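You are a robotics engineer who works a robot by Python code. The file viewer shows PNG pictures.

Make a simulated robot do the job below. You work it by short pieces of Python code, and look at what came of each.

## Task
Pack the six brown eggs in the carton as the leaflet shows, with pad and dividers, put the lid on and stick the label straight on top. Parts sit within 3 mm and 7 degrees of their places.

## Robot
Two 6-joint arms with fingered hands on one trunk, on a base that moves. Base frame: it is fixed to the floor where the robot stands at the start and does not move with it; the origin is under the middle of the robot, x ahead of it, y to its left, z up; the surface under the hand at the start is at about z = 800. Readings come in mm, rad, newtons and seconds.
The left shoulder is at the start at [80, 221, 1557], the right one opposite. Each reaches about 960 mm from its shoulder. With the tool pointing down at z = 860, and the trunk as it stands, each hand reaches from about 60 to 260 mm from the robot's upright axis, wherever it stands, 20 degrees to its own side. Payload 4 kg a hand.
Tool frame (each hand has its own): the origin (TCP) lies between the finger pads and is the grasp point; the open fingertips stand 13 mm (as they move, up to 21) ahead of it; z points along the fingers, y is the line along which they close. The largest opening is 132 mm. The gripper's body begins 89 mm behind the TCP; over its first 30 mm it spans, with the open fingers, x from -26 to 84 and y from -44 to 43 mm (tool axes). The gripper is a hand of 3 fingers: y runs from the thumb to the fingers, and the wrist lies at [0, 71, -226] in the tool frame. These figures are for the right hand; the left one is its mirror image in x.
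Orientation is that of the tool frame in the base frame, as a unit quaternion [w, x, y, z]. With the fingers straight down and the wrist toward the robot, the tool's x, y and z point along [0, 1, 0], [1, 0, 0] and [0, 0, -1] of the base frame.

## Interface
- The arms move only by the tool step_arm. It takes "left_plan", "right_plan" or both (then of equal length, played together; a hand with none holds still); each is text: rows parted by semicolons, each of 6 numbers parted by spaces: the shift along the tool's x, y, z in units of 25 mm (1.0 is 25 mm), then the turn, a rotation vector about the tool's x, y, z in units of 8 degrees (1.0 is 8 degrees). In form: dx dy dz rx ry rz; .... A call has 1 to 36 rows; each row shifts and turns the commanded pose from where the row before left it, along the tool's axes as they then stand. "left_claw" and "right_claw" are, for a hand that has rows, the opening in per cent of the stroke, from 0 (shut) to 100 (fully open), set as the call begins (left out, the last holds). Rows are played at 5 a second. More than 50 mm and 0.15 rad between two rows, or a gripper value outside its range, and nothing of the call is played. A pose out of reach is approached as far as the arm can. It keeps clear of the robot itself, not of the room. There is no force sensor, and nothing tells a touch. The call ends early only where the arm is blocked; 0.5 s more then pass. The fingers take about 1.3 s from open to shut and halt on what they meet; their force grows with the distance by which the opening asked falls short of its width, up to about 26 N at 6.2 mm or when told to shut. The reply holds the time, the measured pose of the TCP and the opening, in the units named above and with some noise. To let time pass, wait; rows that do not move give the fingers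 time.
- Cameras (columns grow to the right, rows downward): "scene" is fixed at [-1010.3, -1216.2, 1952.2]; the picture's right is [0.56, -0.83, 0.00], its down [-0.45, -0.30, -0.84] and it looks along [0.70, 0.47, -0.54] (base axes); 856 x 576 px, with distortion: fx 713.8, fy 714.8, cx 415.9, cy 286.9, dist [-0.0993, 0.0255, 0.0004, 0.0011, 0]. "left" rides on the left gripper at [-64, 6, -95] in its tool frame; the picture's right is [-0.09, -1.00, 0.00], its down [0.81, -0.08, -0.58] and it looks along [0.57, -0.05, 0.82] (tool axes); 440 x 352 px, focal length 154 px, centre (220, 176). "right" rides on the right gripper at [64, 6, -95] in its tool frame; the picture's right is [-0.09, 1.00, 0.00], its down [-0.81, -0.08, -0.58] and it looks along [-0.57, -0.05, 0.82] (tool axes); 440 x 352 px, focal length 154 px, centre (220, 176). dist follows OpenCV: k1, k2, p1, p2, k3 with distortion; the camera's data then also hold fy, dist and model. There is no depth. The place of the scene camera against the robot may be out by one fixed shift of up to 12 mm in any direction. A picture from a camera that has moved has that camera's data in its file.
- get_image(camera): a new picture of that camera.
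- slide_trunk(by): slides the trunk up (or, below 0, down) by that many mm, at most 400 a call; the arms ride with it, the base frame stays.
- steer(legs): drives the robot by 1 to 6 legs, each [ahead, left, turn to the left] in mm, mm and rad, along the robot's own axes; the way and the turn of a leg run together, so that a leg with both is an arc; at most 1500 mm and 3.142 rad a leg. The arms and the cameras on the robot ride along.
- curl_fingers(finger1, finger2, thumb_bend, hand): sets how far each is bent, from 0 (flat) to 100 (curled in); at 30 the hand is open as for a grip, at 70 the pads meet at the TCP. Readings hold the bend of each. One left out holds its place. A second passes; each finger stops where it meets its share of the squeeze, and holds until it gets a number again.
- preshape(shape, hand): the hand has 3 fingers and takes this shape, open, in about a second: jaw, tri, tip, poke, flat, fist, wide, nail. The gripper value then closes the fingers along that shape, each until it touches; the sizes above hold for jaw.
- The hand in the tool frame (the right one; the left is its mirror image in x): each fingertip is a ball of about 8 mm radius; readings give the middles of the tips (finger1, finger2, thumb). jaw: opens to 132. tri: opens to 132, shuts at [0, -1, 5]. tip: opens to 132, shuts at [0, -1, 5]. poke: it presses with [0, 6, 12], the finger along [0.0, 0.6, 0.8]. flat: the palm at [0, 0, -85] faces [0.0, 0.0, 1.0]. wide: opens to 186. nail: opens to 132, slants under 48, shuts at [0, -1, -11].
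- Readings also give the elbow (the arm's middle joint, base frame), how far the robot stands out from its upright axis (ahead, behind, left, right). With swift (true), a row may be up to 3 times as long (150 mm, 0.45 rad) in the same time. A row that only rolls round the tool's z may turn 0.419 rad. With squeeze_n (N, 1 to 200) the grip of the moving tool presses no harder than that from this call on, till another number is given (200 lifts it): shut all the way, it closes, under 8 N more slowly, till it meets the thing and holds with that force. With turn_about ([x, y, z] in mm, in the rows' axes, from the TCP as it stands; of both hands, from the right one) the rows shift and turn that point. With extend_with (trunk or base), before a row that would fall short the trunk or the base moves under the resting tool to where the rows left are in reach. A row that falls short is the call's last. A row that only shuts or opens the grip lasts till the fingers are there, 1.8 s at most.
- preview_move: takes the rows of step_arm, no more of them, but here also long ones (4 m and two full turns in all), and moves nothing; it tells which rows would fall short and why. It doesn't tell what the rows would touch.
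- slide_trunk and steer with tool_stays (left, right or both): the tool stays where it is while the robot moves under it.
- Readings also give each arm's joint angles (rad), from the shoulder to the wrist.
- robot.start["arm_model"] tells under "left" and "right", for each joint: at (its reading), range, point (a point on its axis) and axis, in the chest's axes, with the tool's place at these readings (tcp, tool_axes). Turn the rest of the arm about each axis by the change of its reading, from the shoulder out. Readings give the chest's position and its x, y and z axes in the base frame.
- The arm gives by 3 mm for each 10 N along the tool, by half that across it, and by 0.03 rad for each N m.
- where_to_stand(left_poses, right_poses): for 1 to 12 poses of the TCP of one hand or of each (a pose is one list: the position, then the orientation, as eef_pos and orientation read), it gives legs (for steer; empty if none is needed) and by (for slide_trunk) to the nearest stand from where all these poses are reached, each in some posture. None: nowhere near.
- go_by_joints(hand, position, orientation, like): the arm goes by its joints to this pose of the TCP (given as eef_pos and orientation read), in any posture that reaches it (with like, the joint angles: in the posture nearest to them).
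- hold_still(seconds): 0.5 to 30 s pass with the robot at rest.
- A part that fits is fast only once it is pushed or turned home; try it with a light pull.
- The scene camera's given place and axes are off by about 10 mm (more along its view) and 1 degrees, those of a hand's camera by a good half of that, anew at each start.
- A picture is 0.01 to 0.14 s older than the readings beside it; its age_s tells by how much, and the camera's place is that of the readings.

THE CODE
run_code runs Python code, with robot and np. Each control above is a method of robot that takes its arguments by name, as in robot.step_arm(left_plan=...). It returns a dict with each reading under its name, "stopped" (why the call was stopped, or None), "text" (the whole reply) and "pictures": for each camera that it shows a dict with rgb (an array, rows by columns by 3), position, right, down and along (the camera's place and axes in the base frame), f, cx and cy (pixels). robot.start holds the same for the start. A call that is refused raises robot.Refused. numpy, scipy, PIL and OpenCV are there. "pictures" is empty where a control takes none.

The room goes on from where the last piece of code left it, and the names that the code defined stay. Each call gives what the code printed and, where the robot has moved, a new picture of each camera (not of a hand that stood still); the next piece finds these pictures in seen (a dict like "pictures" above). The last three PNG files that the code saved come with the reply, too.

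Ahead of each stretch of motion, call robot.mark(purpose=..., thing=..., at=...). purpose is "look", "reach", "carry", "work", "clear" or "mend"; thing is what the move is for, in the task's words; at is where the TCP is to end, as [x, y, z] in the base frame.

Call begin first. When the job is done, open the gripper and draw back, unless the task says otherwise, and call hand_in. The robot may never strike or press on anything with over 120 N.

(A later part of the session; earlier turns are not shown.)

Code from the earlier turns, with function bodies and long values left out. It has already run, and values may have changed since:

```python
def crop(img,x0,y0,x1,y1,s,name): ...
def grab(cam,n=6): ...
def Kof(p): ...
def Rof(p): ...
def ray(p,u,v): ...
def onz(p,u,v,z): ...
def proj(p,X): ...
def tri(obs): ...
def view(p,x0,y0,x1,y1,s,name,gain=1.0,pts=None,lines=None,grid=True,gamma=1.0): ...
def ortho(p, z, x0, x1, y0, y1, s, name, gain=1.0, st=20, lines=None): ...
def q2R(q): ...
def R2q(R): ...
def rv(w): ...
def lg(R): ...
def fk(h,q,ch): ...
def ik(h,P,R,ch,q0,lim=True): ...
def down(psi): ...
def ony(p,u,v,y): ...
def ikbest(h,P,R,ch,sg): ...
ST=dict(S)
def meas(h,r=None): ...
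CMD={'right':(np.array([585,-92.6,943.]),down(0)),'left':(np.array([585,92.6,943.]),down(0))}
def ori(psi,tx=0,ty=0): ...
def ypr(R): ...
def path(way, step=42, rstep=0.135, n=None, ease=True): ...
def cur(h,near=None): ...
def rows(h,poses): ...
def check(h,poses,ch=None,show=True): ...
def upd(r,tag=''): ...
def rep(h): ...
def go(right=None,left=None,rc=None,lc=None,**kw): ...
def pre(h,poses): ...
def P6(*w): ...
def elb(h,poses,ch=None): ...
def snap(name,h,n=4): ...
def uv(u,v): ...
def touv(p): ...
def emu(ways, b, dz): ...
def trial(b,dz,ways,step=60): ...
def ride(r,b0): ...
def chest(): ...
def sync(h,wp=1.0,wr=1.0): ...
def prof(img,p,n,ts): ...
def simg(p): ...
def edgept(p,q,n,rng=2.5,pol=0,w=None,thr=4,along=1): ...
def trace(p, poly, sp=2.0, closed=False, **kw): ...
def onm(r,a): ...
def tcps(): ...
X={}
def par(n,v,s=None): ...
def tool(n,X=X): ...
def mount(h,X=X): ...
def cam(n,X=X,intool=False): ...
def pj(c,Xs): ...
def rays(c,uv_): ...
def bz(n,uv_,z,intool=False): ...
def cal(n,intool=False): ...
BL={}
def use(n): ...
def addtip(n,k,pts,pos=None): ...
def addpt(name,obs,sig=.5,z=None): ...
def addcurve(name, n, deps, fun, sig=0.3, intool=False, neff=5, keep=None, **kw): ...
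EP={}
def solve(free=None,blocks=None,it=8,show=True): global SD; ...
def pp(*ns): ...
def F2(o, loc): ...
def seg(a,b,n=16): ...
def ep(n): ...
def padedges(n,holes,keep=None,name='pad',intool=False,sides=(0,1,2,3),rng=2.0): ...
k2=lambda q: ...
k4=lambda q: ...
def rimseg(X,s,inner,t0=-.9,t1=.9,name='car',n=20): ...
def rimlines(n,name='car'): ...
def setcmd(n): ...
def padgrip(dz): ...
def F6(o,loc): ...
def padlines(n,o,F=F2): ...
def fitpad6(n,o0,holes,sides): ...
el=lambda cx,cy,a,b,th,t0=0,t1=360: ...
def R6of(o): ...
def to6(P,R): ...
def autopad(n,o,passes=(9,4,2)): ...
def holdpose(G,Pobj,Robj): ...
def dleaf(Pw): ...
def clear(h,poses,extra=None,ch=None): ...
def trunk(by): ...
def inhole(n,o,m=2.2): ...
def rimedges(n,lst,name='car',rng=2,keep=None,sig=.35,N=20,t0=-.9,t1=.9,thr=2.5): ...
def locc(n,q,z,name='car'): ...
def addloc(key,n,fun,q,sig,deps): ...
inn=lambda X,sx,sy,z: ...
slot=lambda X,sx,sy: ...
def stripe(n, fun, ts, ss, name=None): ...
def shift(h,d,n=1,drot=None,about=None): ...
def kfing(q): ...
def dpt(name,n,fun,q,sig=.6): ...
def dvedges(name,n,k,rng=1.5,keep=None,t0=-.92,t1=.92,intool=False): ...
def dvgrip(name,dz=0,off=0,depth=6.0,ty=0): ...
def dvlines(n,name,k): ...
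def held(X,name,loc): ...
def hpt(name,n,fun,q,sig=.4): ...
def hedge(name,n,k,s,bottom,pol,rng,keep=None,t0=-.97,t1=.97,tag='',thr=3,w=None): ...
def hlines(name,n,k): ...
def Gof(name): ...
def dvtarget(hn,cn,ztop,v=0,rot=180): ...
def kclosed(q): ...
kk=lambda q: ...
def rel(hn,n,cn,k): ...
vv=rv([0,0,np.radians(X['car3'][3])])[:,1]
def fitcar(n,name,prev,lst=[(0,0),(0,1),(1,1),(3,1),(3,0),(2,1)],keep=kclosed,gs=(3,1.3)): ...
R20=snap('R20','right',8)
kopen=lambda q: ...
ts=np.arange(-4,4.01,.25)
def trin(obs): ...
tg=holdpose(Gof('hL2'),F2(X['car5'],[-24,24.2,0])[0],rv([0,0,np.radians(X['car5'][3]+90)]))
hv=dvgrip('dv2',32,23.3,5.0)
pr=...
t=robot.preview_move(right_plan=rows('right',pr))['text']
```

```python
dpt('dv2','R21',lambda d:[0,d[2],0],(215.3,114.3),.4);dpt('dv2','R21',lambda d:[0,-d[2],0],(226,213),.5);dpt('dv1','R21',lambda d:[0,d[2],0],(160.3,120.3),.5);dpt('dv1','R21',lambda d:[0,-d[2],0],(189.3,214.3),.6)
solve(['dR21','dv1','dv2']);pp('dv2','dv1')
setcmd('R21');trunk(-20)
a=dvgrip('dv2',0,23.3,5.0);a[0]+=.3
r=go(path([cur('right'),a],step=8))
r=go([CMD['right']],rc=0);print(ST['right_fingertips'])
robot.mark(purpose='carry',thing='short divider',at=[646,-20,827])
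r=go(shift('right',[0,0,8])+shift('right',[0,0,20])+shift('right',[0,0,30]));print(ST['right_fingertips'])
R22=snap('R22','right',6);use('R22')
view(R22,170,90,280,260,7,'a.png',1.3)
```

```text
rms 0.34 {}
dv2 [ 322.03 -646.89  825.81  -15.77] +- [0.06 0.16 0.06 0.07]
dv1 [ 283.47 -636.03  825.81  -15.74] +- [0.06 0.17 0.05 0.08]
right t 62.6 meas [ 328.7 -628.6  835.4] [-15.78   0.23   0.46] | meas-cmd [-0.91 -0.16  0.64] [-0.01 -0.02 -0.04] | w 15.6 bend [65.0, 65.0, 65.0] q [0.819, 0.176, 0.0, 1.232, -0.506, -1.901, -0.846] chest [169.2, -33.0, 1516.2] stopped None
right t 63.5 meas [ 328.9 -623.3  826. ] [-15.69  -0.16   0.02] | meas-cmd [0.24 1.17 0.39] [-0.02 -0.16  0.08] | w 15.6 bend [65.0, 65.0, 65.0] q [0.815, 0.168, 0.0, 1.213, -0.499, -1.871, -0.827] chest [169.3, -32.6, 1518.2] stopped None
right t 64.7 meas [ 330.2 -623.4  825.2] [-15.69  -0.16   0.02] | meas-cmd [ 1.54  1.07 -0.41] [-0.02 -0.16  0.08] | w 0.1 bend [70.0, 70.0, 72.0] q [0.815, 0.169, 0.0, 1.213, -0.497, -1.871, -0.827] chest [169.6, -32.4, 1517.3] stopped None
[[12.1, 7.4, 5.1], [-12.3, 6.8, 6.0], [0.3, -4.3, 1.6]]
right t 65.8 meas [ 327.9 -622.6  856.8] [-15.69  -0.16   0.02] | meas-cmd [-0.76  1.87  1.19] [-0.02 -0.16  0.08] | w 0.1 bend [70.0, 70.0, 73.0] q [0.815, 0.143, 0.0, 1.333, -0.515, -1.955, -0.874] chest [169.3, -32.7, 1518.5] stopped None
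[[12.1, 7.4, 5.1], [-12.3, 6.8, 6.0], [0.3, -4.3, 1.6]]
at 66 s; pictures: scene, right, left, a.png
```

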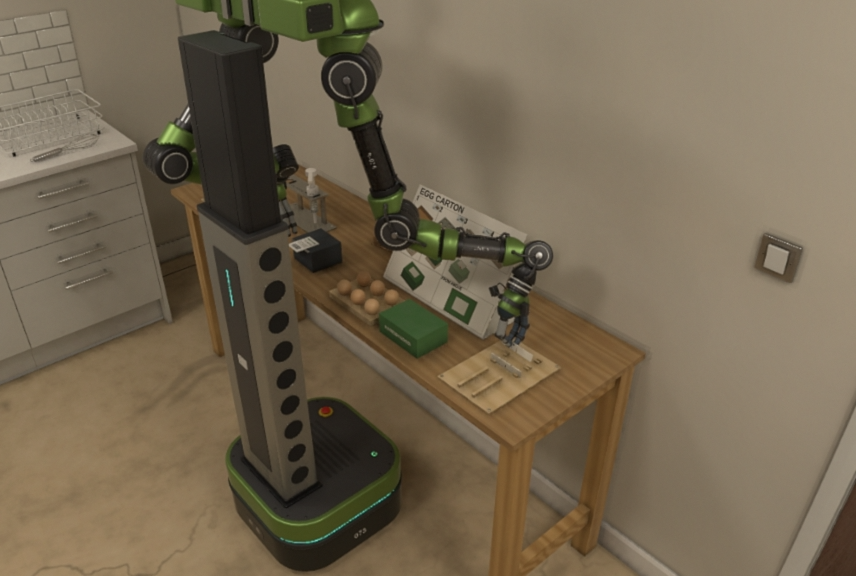

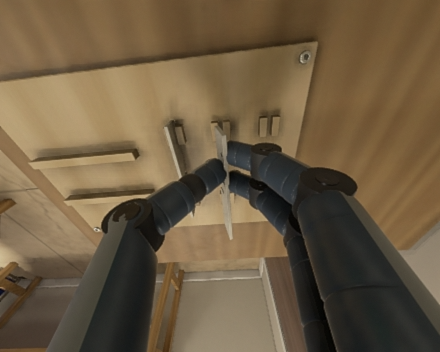

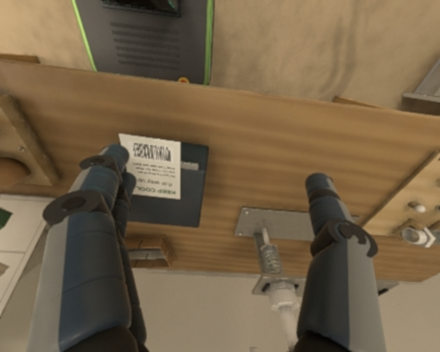

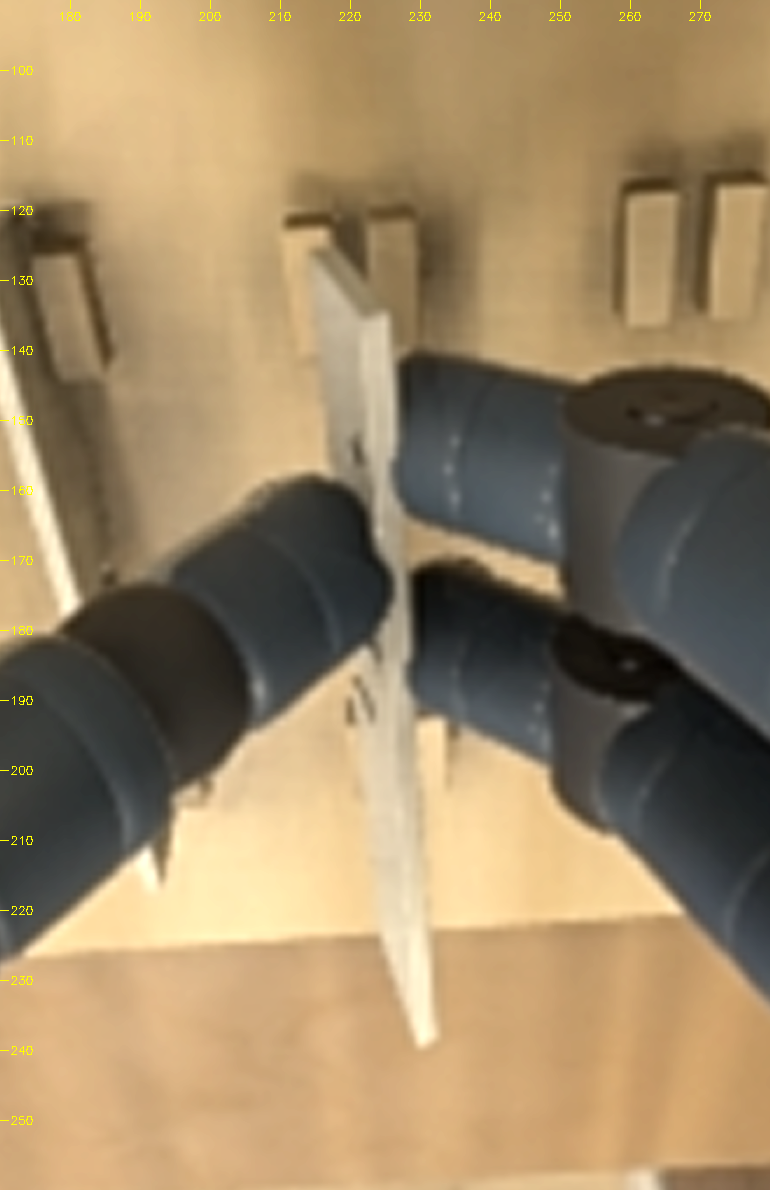

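```python
par('h2',[2,-23.5,1,0,0,15],[5,5,5,5,5,10])
hpt('h2','R22',lambda d:[d[0],d[2],0],(225.3,134.3));hpt('h2','R22',lambda d:[-d[0],d[2],0],(221.5,135.3),.6);hpt('h2','R22',lambda d:[0,d[2],-d[3]],(215.7,125),.5)
hpt('h2','R22',lambda d:[0,-d[2],0],(231,239.3));hpt('h2','R22',lambda d:[-d[0],-d[2],-d[3]],(224.3,223),1.5)
solve(['h2'],show=False);pp('h2')
kk=lambda q:q[1]<142 or q[1]>200 or(q[0]<220 and q[1]<157)
for g in(1.5,1):
    hedge('h2','R22',2,1,0,1,g,kk,w=[-.7,0,1]);hedge('h2','R22',2,-1,1,-1,g,kk,w=[-.7,0,1]);solve(['h2']);pp('h2')
view(R22,190,110,260,250,8,'a.png',1.3,pts=ep('R22'),lines=hlines('h2','R22',2))
setcmd('R22')
tg=dvtarget('h2','car5',27,-24.2,90);tf=dvtarget('h2','car5',-1,-24.2,90);tg_=dvtarget('h2','car5',27,24.2,90);tf_=dvtarget('h2','car5',-1,24.2,90);print(tg)
dvpts=held(X,'h2',np.vstack([seg([0,-50,0],[0,50,0],9),seg([0,-50,-19],[0,50,-19],9)]))
for T,TF in((tg,tf),(tg_,tf_)):
    pr=path([cur('right'),uv(450,-480)+[880,0,-4,0],uv(430,-400)+[905,20,-6,0],uv(435,-290)+[912,48,-6,0],uv(435,-130)+[912,80,-10,0],uv(475,80)+[905,88,-15,0],uv(580,140)+[885,85,T[4],0],T],step=46,rstep=.145)
    check('right',pr+[P6(*TF)]);clear('right',pr+[P6(*TF)],dvpts);pre('right',pr+[P6(*TF)])
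```

```text
h2 [  2.09 -24.     1.05  -0.63   0.51  14.  ] +- [0.21 0.56 1.07 0.25 0.75 1.14]
rms 0.51 {}
h2 [  1.85 -24.13   0.8   -0.79   0.32  13.27] +- [0.07 0.54 1.04 0.1  0.73 0.38]
rms 0.51 {}
h2 [  1.85 -24.08   0.88  -0.76   0.38  13.4 ] +- [0.07 0.54 1.04 0.1  0.72 0.38]
[np.float64(641.2520915301734), np.float64(-69.30183035647487), np.float64(854.7774286007607), np.float64(85.151701311248), np.float64(-13.392341265710638), np.float64(-0.5712600635061075)]
right 24 0.07/5 0.10/5 0.13/5 0.16/5 0.19/5 0.21/5 0.23/5 0.23/5 0.23/5 0.23/5 0.22/5 0.20/5 0.15/5 0.10/5 0.06/5 0.05/5 0.05/5 0.07/5 0.10/5 0.16/5 0.25/5 0.34/5 0.36/5 0.46/5 [-0.7   0.4   0.    0.9  -0.4  -1.55 -0.98]
leaflet gap [67, 48, 35, 44, 59, 48, 40, 32, 27, 25, 24, 24, 23, 22, 19, 29, 59, 40, 35, 54, 59, 41, 37, 31] wall gap 61.0
right hand would fall short: row 8, 9, 10, 11, 12 (row 8: the arm would meet the robot's body; short by 34.0 mm and 0.14 rad; another posture of the arm reaches the last pose; with extend_with the robot looks for a place from which the rows are in reach)
right fingertips at the last pose, as now bent (base frame): [[628.0, -59.0, 821.0], [652.0, -62.0, 820.0], [639.0, -74.0, 821.0]]
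right 23 0.07/5 0.10/5 0.13/5 0.16/5 0.19/5 0.22/5 0.23/5 0.23/5 0.23/5 0.22/5 0.22/5 0.19/5 0.13/5 0.08/5 0.06/5 0.04/5 0.05/5 0.08/5 0.12/5 0.19/5 0.33/5 0.39/5 0.50/5 [-0.77  0.51  0.    0.72 -0.38 -1.51 -0.89]
leaflet gap [67, 47, 35, 46, 60, 47, 39, 31, 27, 25, 24, 24, 23, 21, 18, 43, 52, 36, 41, 65, 71, 74, 72] wall gap 68.0
right hand would fall short: row 7, 8, 9, 10, 11, 12 (row 7: the arm would meet the robot's body; short by 5.0 mm and 0.017 rad; another posture of the arm reaches the last pose; with extend_with the robot looks for a place from which the rows are in reach)
right fingertips at the last pose, as now bent (base frame): [[633.0, -11.0, 821.0], [657.0, -14.0, 820.0], [644.0, -26.0, 821.0]]
at 66 s; pictures: scene, a.png
```

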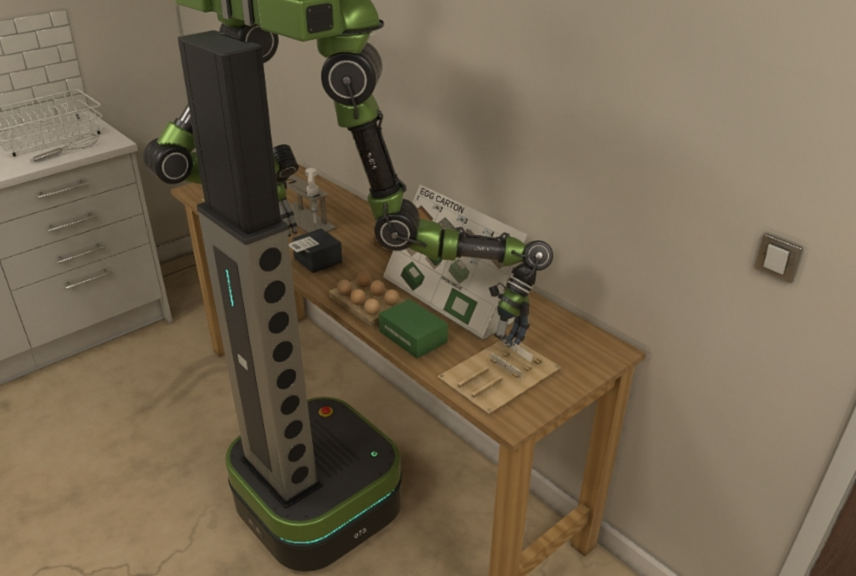

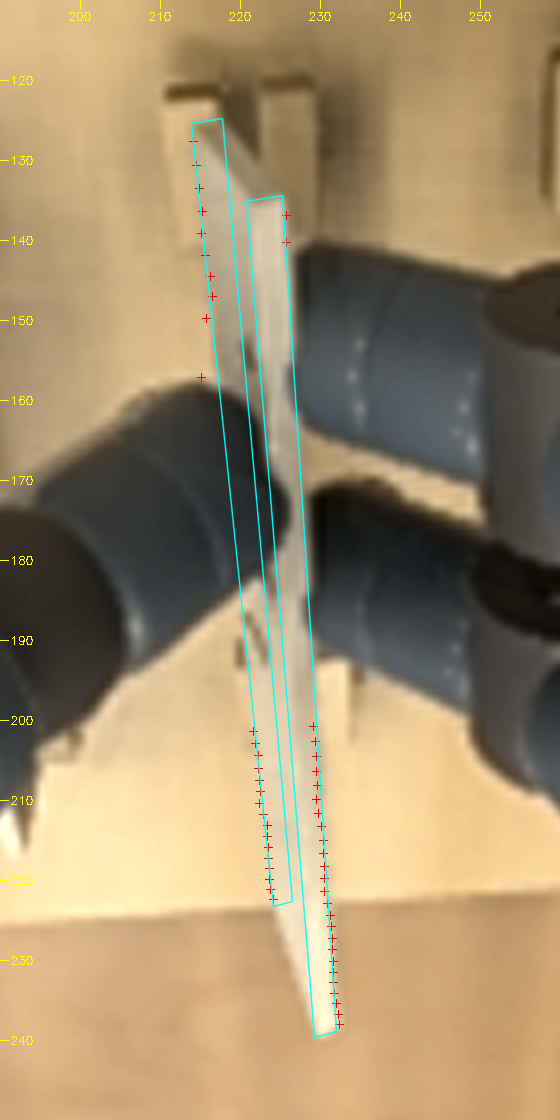

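```python
def shortpath(T):
    return path([cur('right'),uv(455,-490)+[878,-2,0,0],uv(437,-405)+[905,17,0,0],uv(437,-290)+[920,47,0,0],uv(422,-130)+[918,92,-2,0],uv(470,85)+[905,102,-11,0],uv(575,145)+[882,90,T[4],0],T],step=46,rstep=.145)
pr=shortpath(tg_);check('right',pr+[P6(*tf_)]);clear('right',pr,dvpts);t=robot.preview_move(right_plan=rows('right',pr))['text'];print(t)
if 'every row' in t:
    r=go(pr);print(ST['right_fingertips'])
    R23=snap('R23','right',8);use('R23')
    view(R23,90,60,350,270,5,'a.png',2.0,gamma=.8,lines=rimlines('R23','car5')+hlines('h2','R23',2))
```

```text
right 25 0.06/5 0.07/5 0.08/5 0.08/5 0.10/5 0.11/5 0.11/5 0.12/5 0.12/5 0.14/5 0.16/5 0.17/5 0.17/5 0.13/5 0.08/5 0.05/5 0.05/5 0.06/5 0.10/5 0.14/5 0.18/5 0.24/5 0.34/5 0.39/5 0.50/5 [-0.77  0.51  0.    0.72 -0.38 -1.51 -0.89]
leaflet gap [68, 47, 29, 38, 50, 44, 39, 34, 31, 30, 31, 33, 36, 40, 40, 37, 41, 64, 47, 40, 51, 71, 73, 74] wall gap 68.0
every row is in reach
right fingertips at the last pose, as now bent (base frame): [[633.0, -11.0, 849.0], [657.0, -14.0, 848.0], [644.0, -25.0, 849.0]]
right t 71.8 meas [644.3 -20.2 851.7] [ 85.21 -12.89  -0.5 ] | meas-cmd [-1.74  0.94 -3.08] [-0.49  0.11  0.08] | w 0.1 bend [71.0, 71.0, 72.0] q [-0.782, 0.445, 0.0, 0.92, -0.387, -1.639, -0.93] chest [170.7, -30.6, 1518.0] stopped None
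[[11.7, 7.0, 5.3], [-12.2, 6.0, 4.3], [0.0, -5.3, 2.2]]
at 72 s; pictures: scene, right, a.png
```

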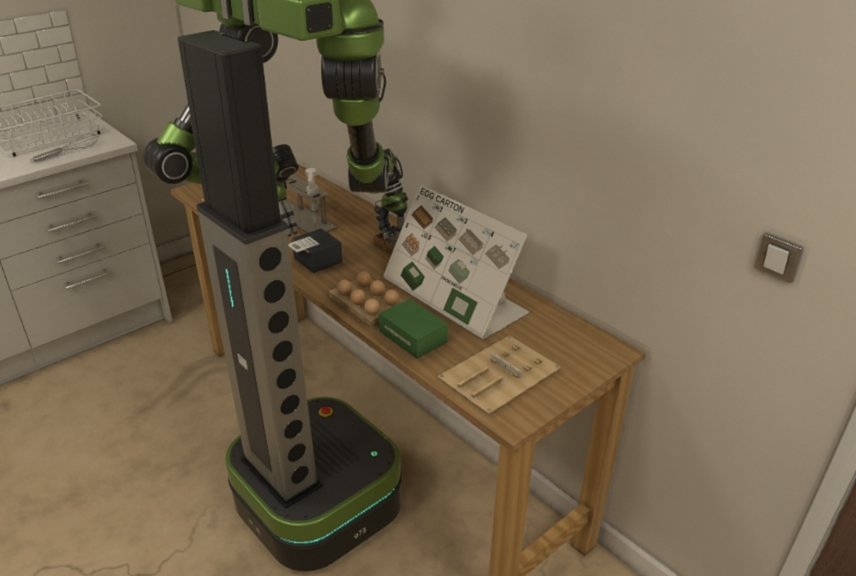

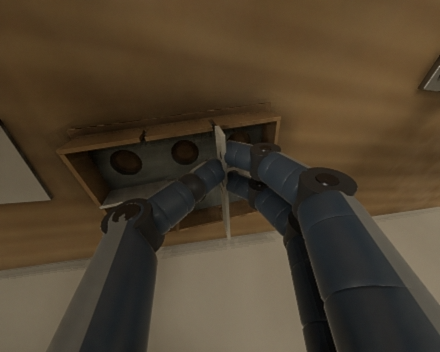

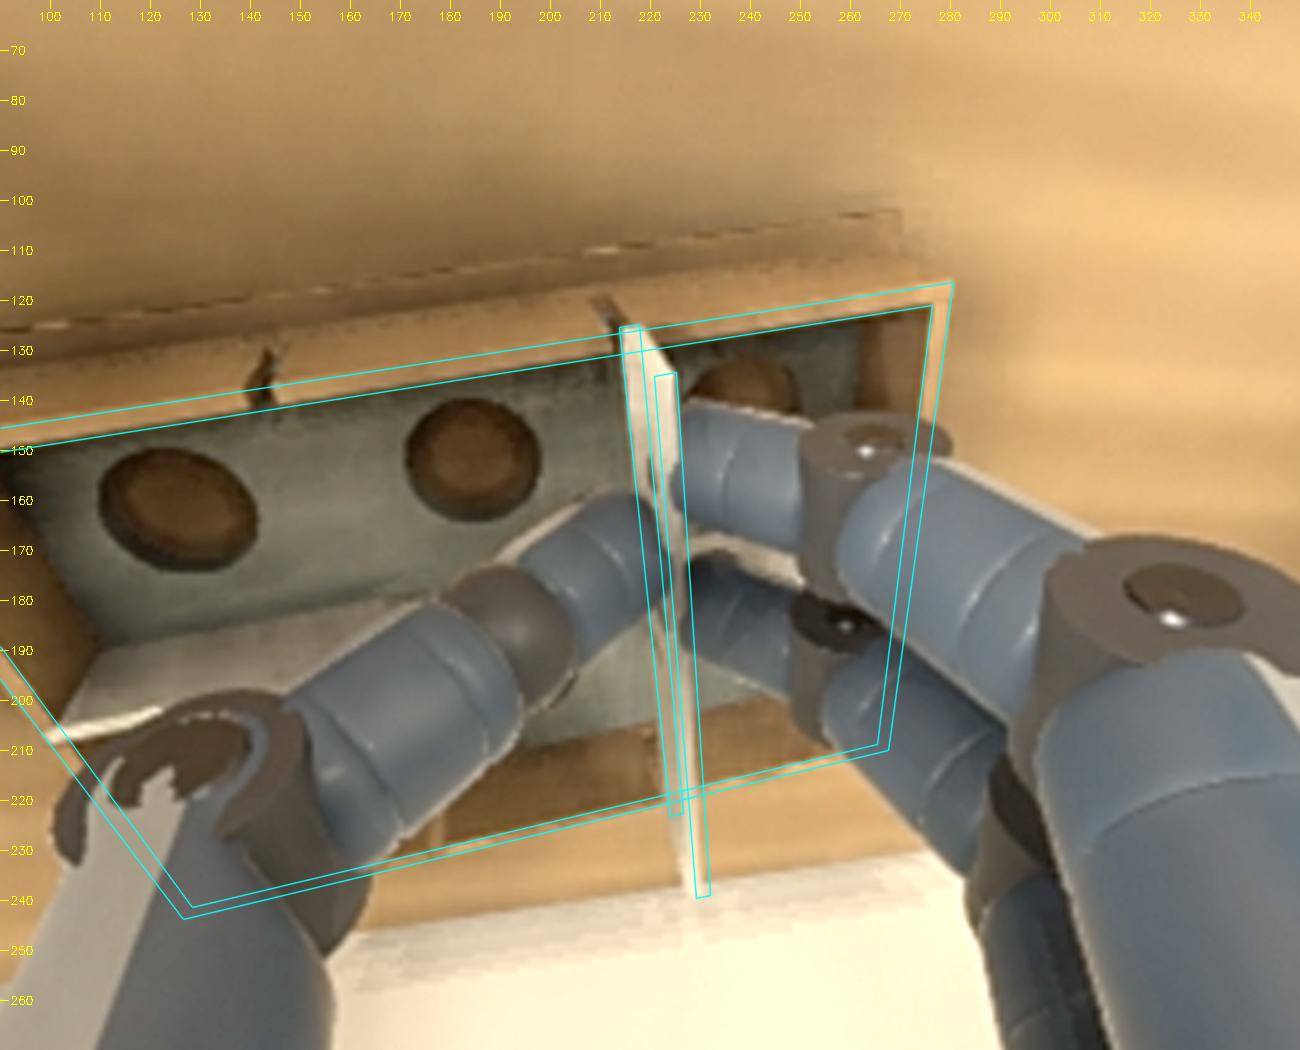

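```python
def kside(q):
    x,y=q
    if 209<x<230+(y-130)*.05: return False
    if y<139: return True
    if x<145 and y<197: return True
    return 175<x<250 and y>208+(200-x)*.6 and y>205 and y<235
fitcar('R23','car6','car5',[(1,1),(0,1),(3,1),(3,0),(2,1),(2,0)],keep=kside,gs=(2.5,1.3))
view(R23,195,105,250,185,13,'a.png',2.0,gamma=.8);view(R23,195,180,250,250,13,'b.png',2.0,gamma=.8);view(R23,40,90,300,260,5,'c.png',2.0,gamma=.8,pts=ep('R23'))
```

```text
rms 0.23 {}
car6 [667.29 -45.84 829.3   -5.73] +- [0.56 0.56 0.05 0.15]
dR23 [ 0.   -0.   -0.15  0.06  0.1  -0.  ] +- [0.55 0.55 0.1  0.89 0.85 0.9 ]
at 72 s; pictures: a.png, b.png, c.png
```

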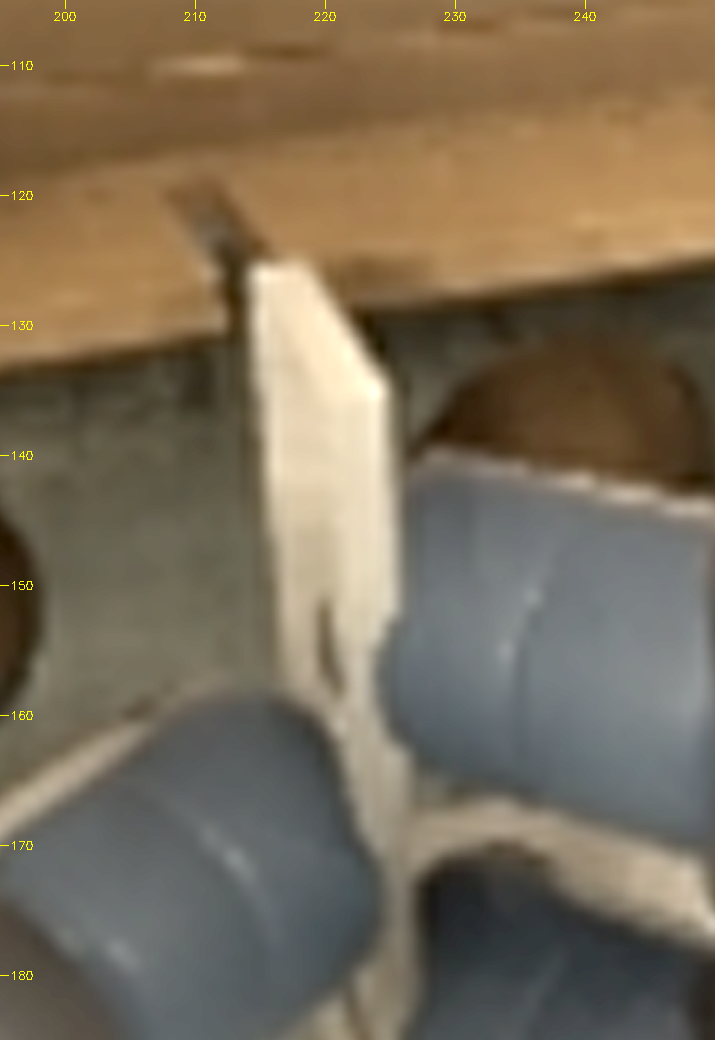

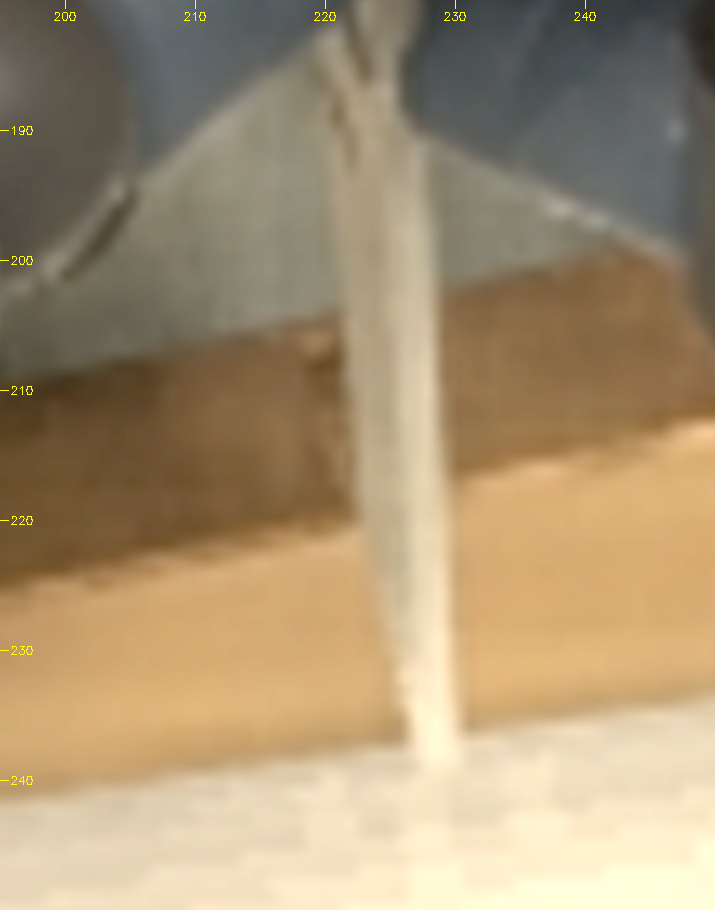

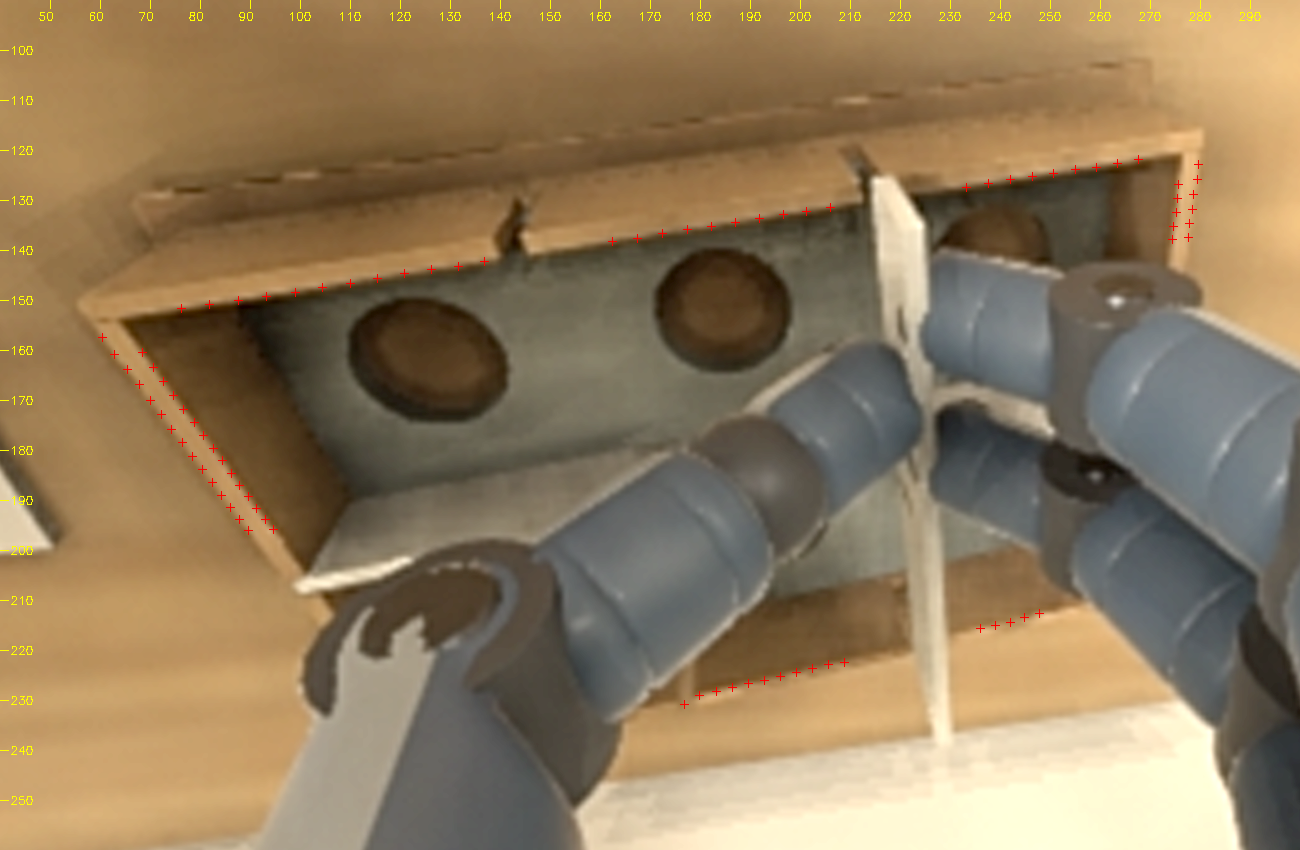

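```python
par('h3',X['h2'],[2,.5,.8,3,.7,4])
hpt('h3','R23',lambda d:[d[0],d[2],0],(224.8,134.3));hpt('h3','R23',lambda d:[0,d[2],-d[3]],(216.2,125.1),.4);hpt('h3','R23',lambda d:[0,-d[2],0],(228.7,238.8),.6)
solve(['h3'],show=False)
kk=lambda q:q[1]<139 or 192<q[1]<235 or(q[0]<220 and q[1]<156)
for g in(1.5,1):
    hedge('h3','R23',2,1,0,1,g,kk,w=[0,0,1]);hedge('h3','R23',2,-1,1,-1,g,kk,w=[0,0,1]);solve(['h3']);pp('h3')
print(rel('h3','R23','car6',2))
ts=np.arange(-4,4.01,.25)
print('near right slot',stripe('R23',lambda t,s:F2(X['car6'],[s,-24.2+t,0])[0],ts,np.linspace(-49.2,-48,5))[:,0].round().astype(int).tolist())
print('near left slot low',stripe('R23',lambda t,s:F2(X['car6'],[-50.1,24.2+t,s])[0],ts,np.linspace(-16,-8,5))[:,0].round().astype(int).tolist())
print('far right slot',stripe('R23',lambda t,s:F2(X['car6'],[47.2,-24.2+t,s])[0],ts,np.linspace(-8,-2,5))[:,0].round().astype(int).tolist())
print('far left slot',stripe('R23',lambda t,s:F2(X['car6'],[47.2,24.2+t,s])[0],ts,np.linspace(-17,-8,5))[:,0].round().astype(int).tolist())
view(R23,190,110,260,250,8,'a.png',2,gamma=.8,pts=ep('R23'),lines=hlines('h3','R23',2))
```

```text
rms 0.38 {}
h3 [  0.88 -24.15   0.55  -1.49   0.45  12.01] +- [0.07 0.26 0.56 0.1  0.45 0.33]
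rms 0.38 {}
h3 [  0.88 -24.15   0.55  -1.49   0.45  12.01] +- [0.07 0.26 0.56 0.1  0.45 0.33]
[[-52.09  24.75   4.81]
 [ 48.48  23.7    4.17]
 [-51.97  24.46  23.95]
 [ 48.6   23.4   23.31]]
near right slot [84, 84, 84, 85, 87, 88, 88, 84, 76, 64, 51, 39, 31, 27, 24, 22, 19, 16, 14, 14, 17, 25, 38, 56, 73, 84, 89, 91, 90, 90, 89, 88, 87]
near left slot low [72, 72, 72, 72, 72, 72, 71, 69, 66, 61, 57, 54, 52, 50, 49, 48, 48, 47, 46, 45, 45, 48, 53, 59, 65, 69, 72, 73, 74, 74, 74, 74, 74]
far right slot [61, 60, 60, 59, 59, 58, 57, 57, 58, 59, 60, 62, 63, 64, 66, 67, 67, 68, 68, 67, 66, 63, 60, 56, 53, 51, 49, 48, 47, 47, 47, 47, 47]
far left slot [57, 56, 56, 56, 56, 56, 56, 56, 55, 55, 55, 54, 54, 54, 54, 55, 56, 57, 60, 63, 66, 70, 74, 78, 80, 82, 83, 83, 83, 83, 83, 83, 84]
at 72 s; pictures: a.png
```

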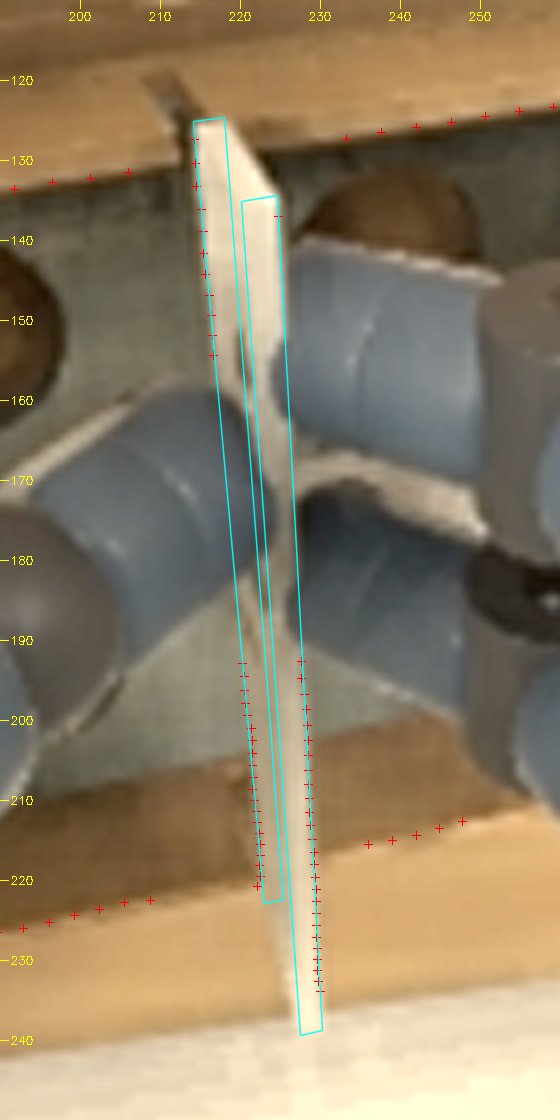

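```python
setcmd('R23')
f=lambda z:P6(*dvtarget('h3','car6',19.15+z,24.1,90))
r=go([f(1.6),f(1.3),f(-.7),f(-3.5)]);print(ST['right_fingertips'])
R24=snap('R24','right',8)
def kside2(q):
    x,y=q
    if 207<x<230+(y-130)*.05: return False
    if y<139: return True
    if x<145 and y<197: return True
    return 175<x<250 and y>208+(200-x)*.6 and y>205 and y<245
fitcar('R24','car7','car6',[(1,1),(0,1),(3,1),(3,0),(2,1),(2,0)],keep=kside2,gs=(2.5,1.3))
print(rel('h3','R24','car7',2))
view(R24,170,100,280,255,7,'a.png',2,gamma=.8,lines=hlines('h3','R24',2)[:1],pts=ep('R24'));view(R24,195,105,250,165,15,'b.png',2.0,gamma=.8)
```

```text
right t 72.9 meas [645.5 -21.1 843.5] [ 85.91 -12.44  -0.59] | meas-cmd [-0.06 -0.31 -0.41] [0.46 0.15 0.11] | w 0.1 bend [71.0, 71.0, 72.0] q [-0.785, 0.468, 0.0, 0.859, -0.4, -1.602, -0.922] chest [170.7, -30.5, 1518.1] stopped None
[[11.7, 7.0, 5.3], [-12.2, 6.0, 4.3], [0.0, -5.3, 2.2]]
rms 0.19 {}
car7 [666.72 -45.35 829.29  -5.67] +- [0.56 0.56 0.05 0.14]
dR24 [-0.    0.    0.58 -0.03 -0.25  0.  ] +- [0.55 0.55 0.09 0.89 0.84 0.9 ]
[[-49.29  24.23  -2.93]
 [ 51.29  24.36  -3.19]
 [-49.24  24.12  16.21]
 [ 51.34  24.24  15.95]]
at 73 s; pictures: scene, right, a.png, b.png
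```

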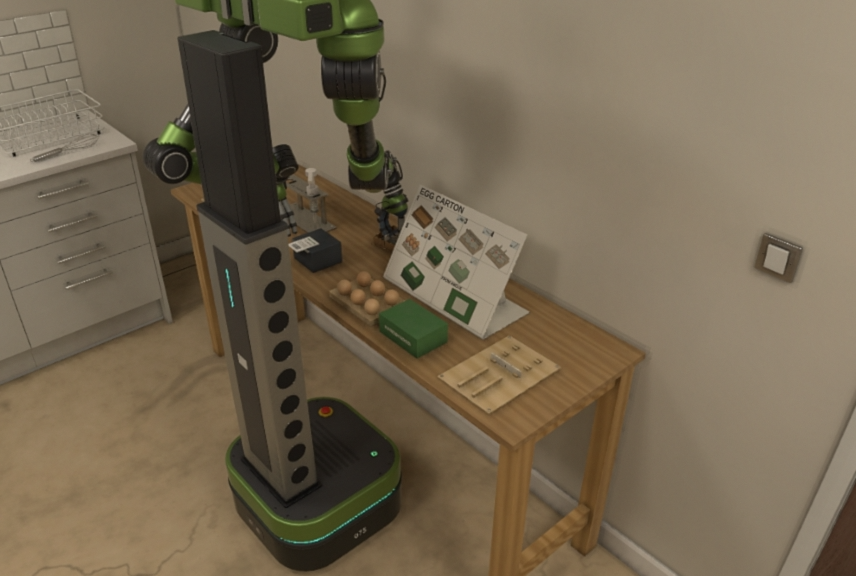

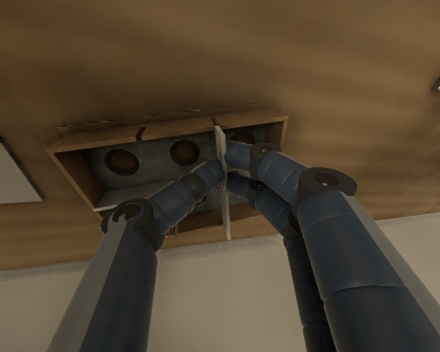

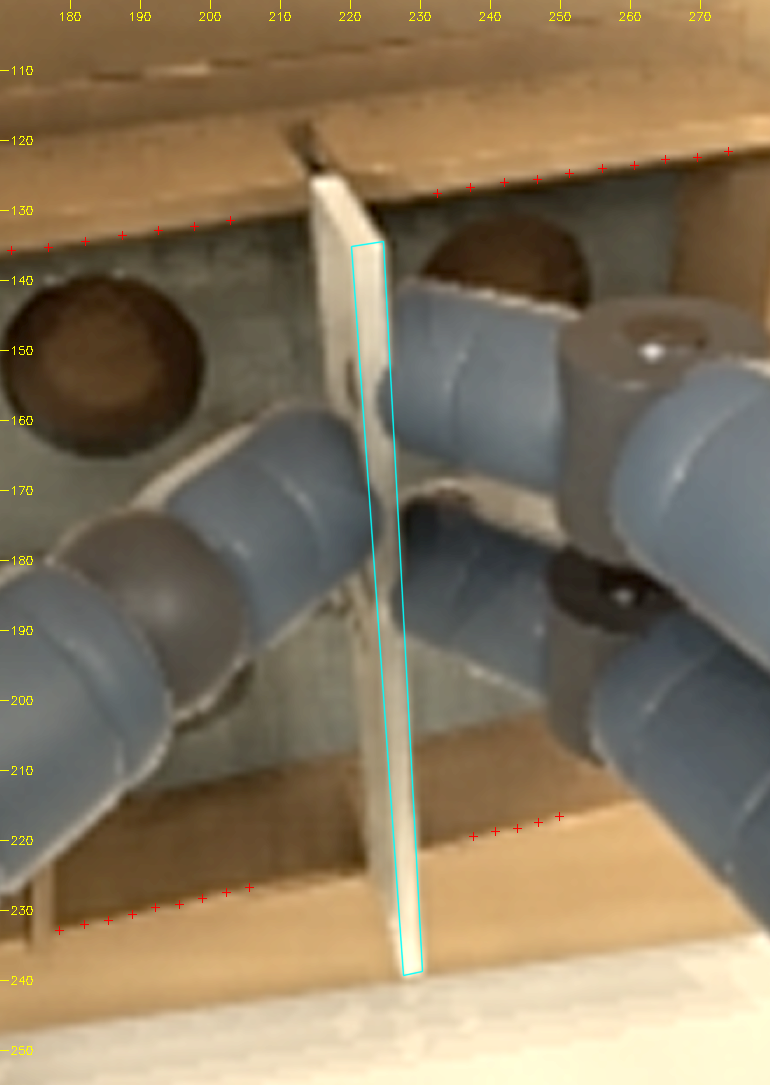

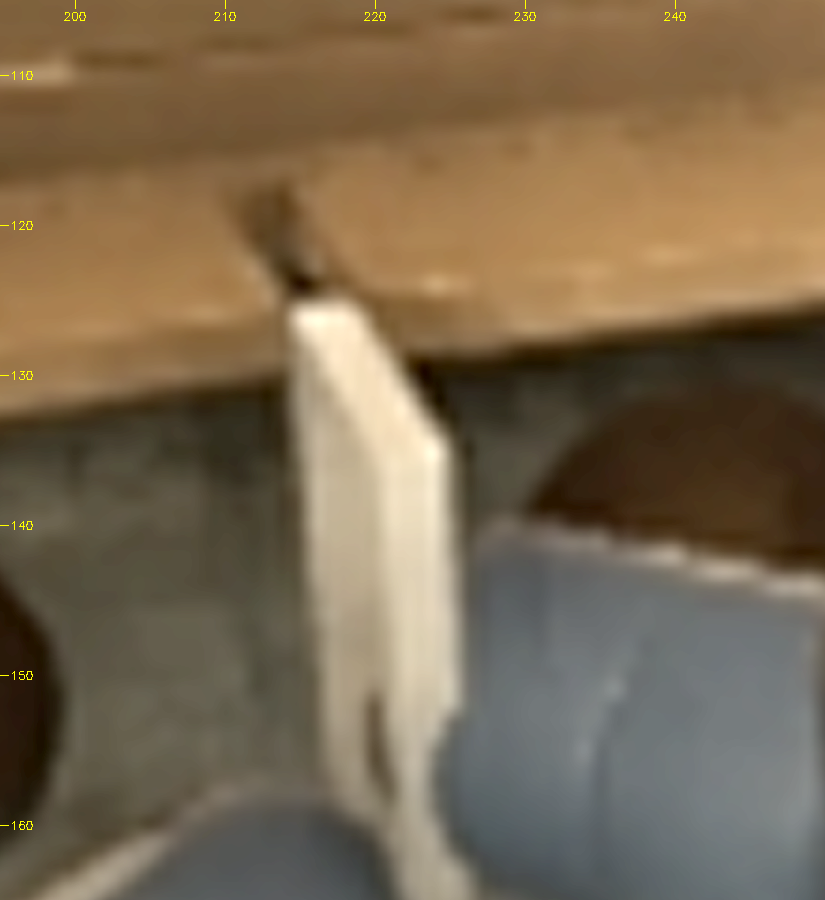

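```python
uu=rv([0,0,np.radians(X['car7'][3])])[:,0]
robot.mark(purpose='work',thing='short divider',at=list(CMD['right'][0]-[0,0,17]))
r=go(shift('right',-1.0*uu+[0,0,-6],2))
R25=snap('R25','right',8)
fitcar('R25','car8','car7',[(1,1),(0,1),(3,1),(3,0),(2,1),(2,0)],keep=kside2,gs=(2.5,1.3))
print(rel('h3','R25','car8',2))
view(R25,170,100,280,255,7,'a.png',2,gamma=.8,lines=hlines('h3','R25',2)[:1],pts=ep('R25'))
```

```text
right t 73.6 meas [644.7 -21.2 838.5] [ 85.91 -12.44  -0.59] | meas-cmd [ 0.13 -0.51  0.59] [0.46 0.15 0.11] | w 0.1 bend [71.0, 71.0, 72.0] q [-0.785, 0.473, 0.0, 0.831, -0.4, -1.583, -0.913] chest [170.8, -30.5, 1518.1] stopped None
rms 0.44 {}
car8 [666.06 -45.62 829.29  -5.7 ] +- [0.56 0.56 0.05 0.13]
dR25 [-0.    0.    0.8  -0.01 -0.1   0.  ] +- [0.55 0.55 0.09 0.89 0.84 0.9 ]
[[-49.67  23.85  -8.55]
 [ 50.9   23.94  -8.78]
 [-49.63  23.73  10.6 ]
 [ 50.95  23.82  10.36]]
at 74 s; pictures: scene, right, a.png
```

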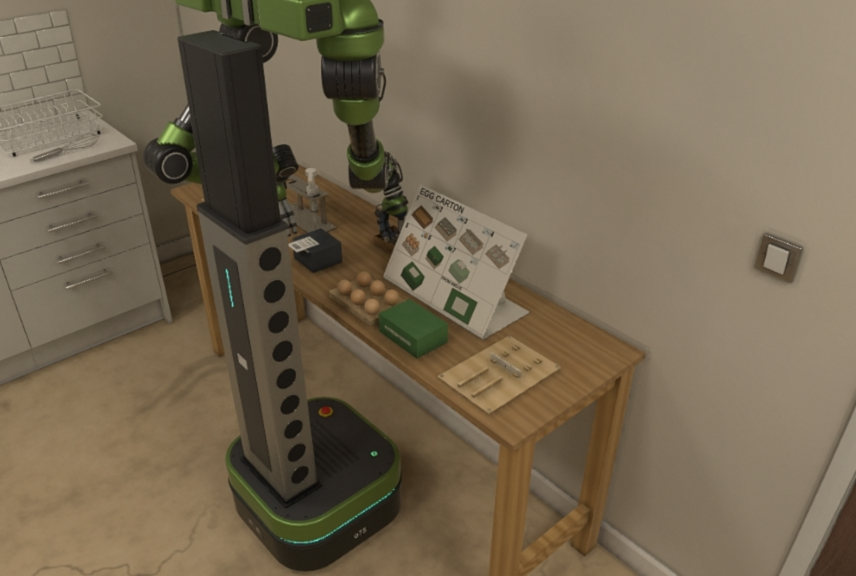

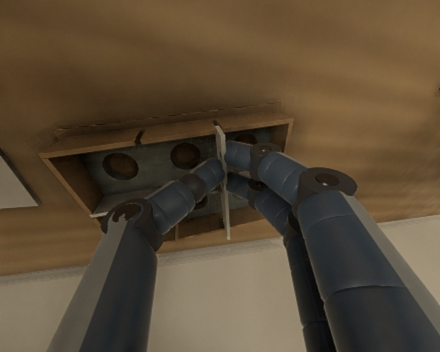

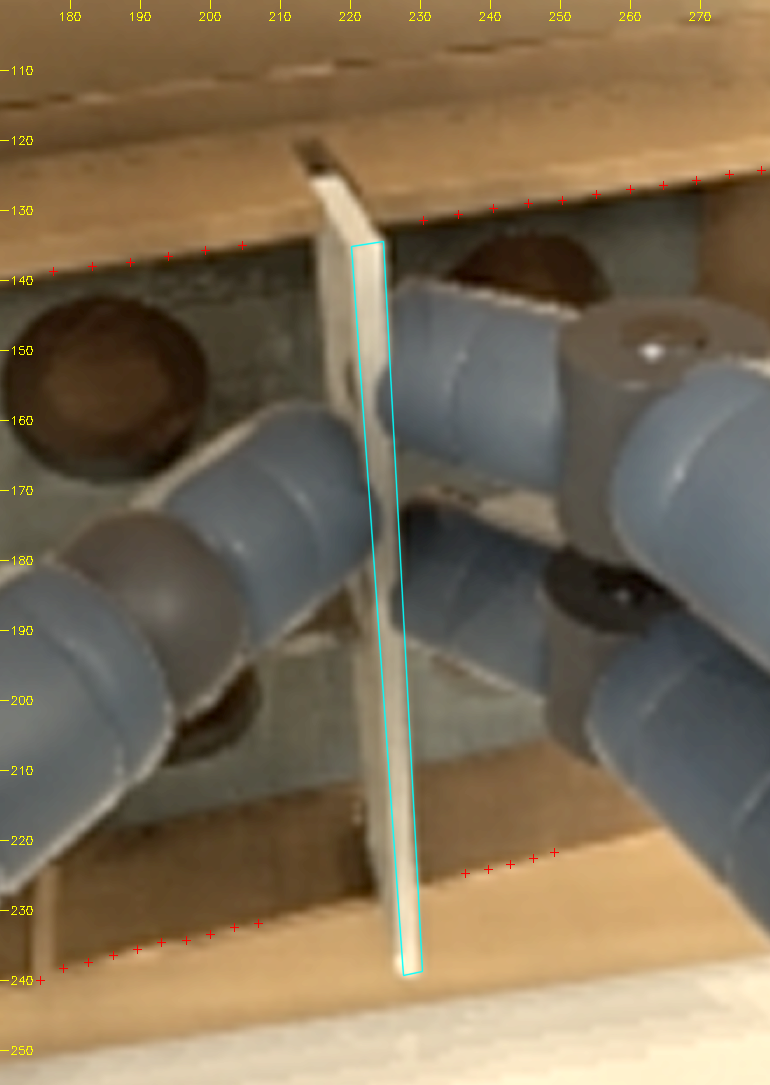

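```python
r=go(shift('right',-.7*uu+[0,0,-1.2])+shift('right',-.7*uu+[0,0,-4])+shift('right',-.7*uu+[0,0,-8])+shift('right',-.7*uu+[0,0,-12]));print(ST['right_fingertips'])
R26=snap('R26','right',8)
def kside3(q):
    x,y=q
    if 207<x<230+(y-130)*.05: return False
    if y<140 or (y<150 and x<205): return True
    if x<145 and y<197: return True
    return 175<x<250 and y>208+(200-x)*.6 and y>205 and y<260
fitcar('R26','car9','car8',[(1,1),(0,1),(3,1),(3,0),(2,1),(2,0)],keep=kside3,gs=(3,1.3))
print(rel('h3','R26','car9',2))
view(R26,170,100,280,255,7,'a.png',2,gamma=.8,lines=hlines('h3','R26',2)[:1],pts=ep('R26'))
```

```text
right t 74.6 meas [643.3 -20.7 827. ] [ 85.91 -12.44  -0.59] | meas-cmd [-0.57 -0.08  1.09] [0.46 0.15 0.11] | w 0.1 bend [71.0, 71.0, 72.0] q [-0.787, 0.492, 0.0, 0.764, -0.398, -1.539, -0.892] chest [170.5, -30.5, 1518.2] stopped None
[[11.7, 7.0, 5.3], [-12.2, 6.0, 4.3], [0.0, -5.3, 2.2]]
rms 0.25 {}
car9 [665.44 -46.2  829.29  -5.81] +- [0.56 0.57 0.05 0.13]
dR26 [-0.   -0.    0.86 -0.07 -0.2   0.  ] +- [0.55 0.55 0.1  0.89 0.82 0.9 ]
[[-50.69  24.52 -19.78]
 [ 49.89  24.87 -20.  ]
 [-50.65  24.4   -0.64]
 [ 49.93  24.75  -0.85]]
at 75 s; pictures: scene, right, a.png
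```

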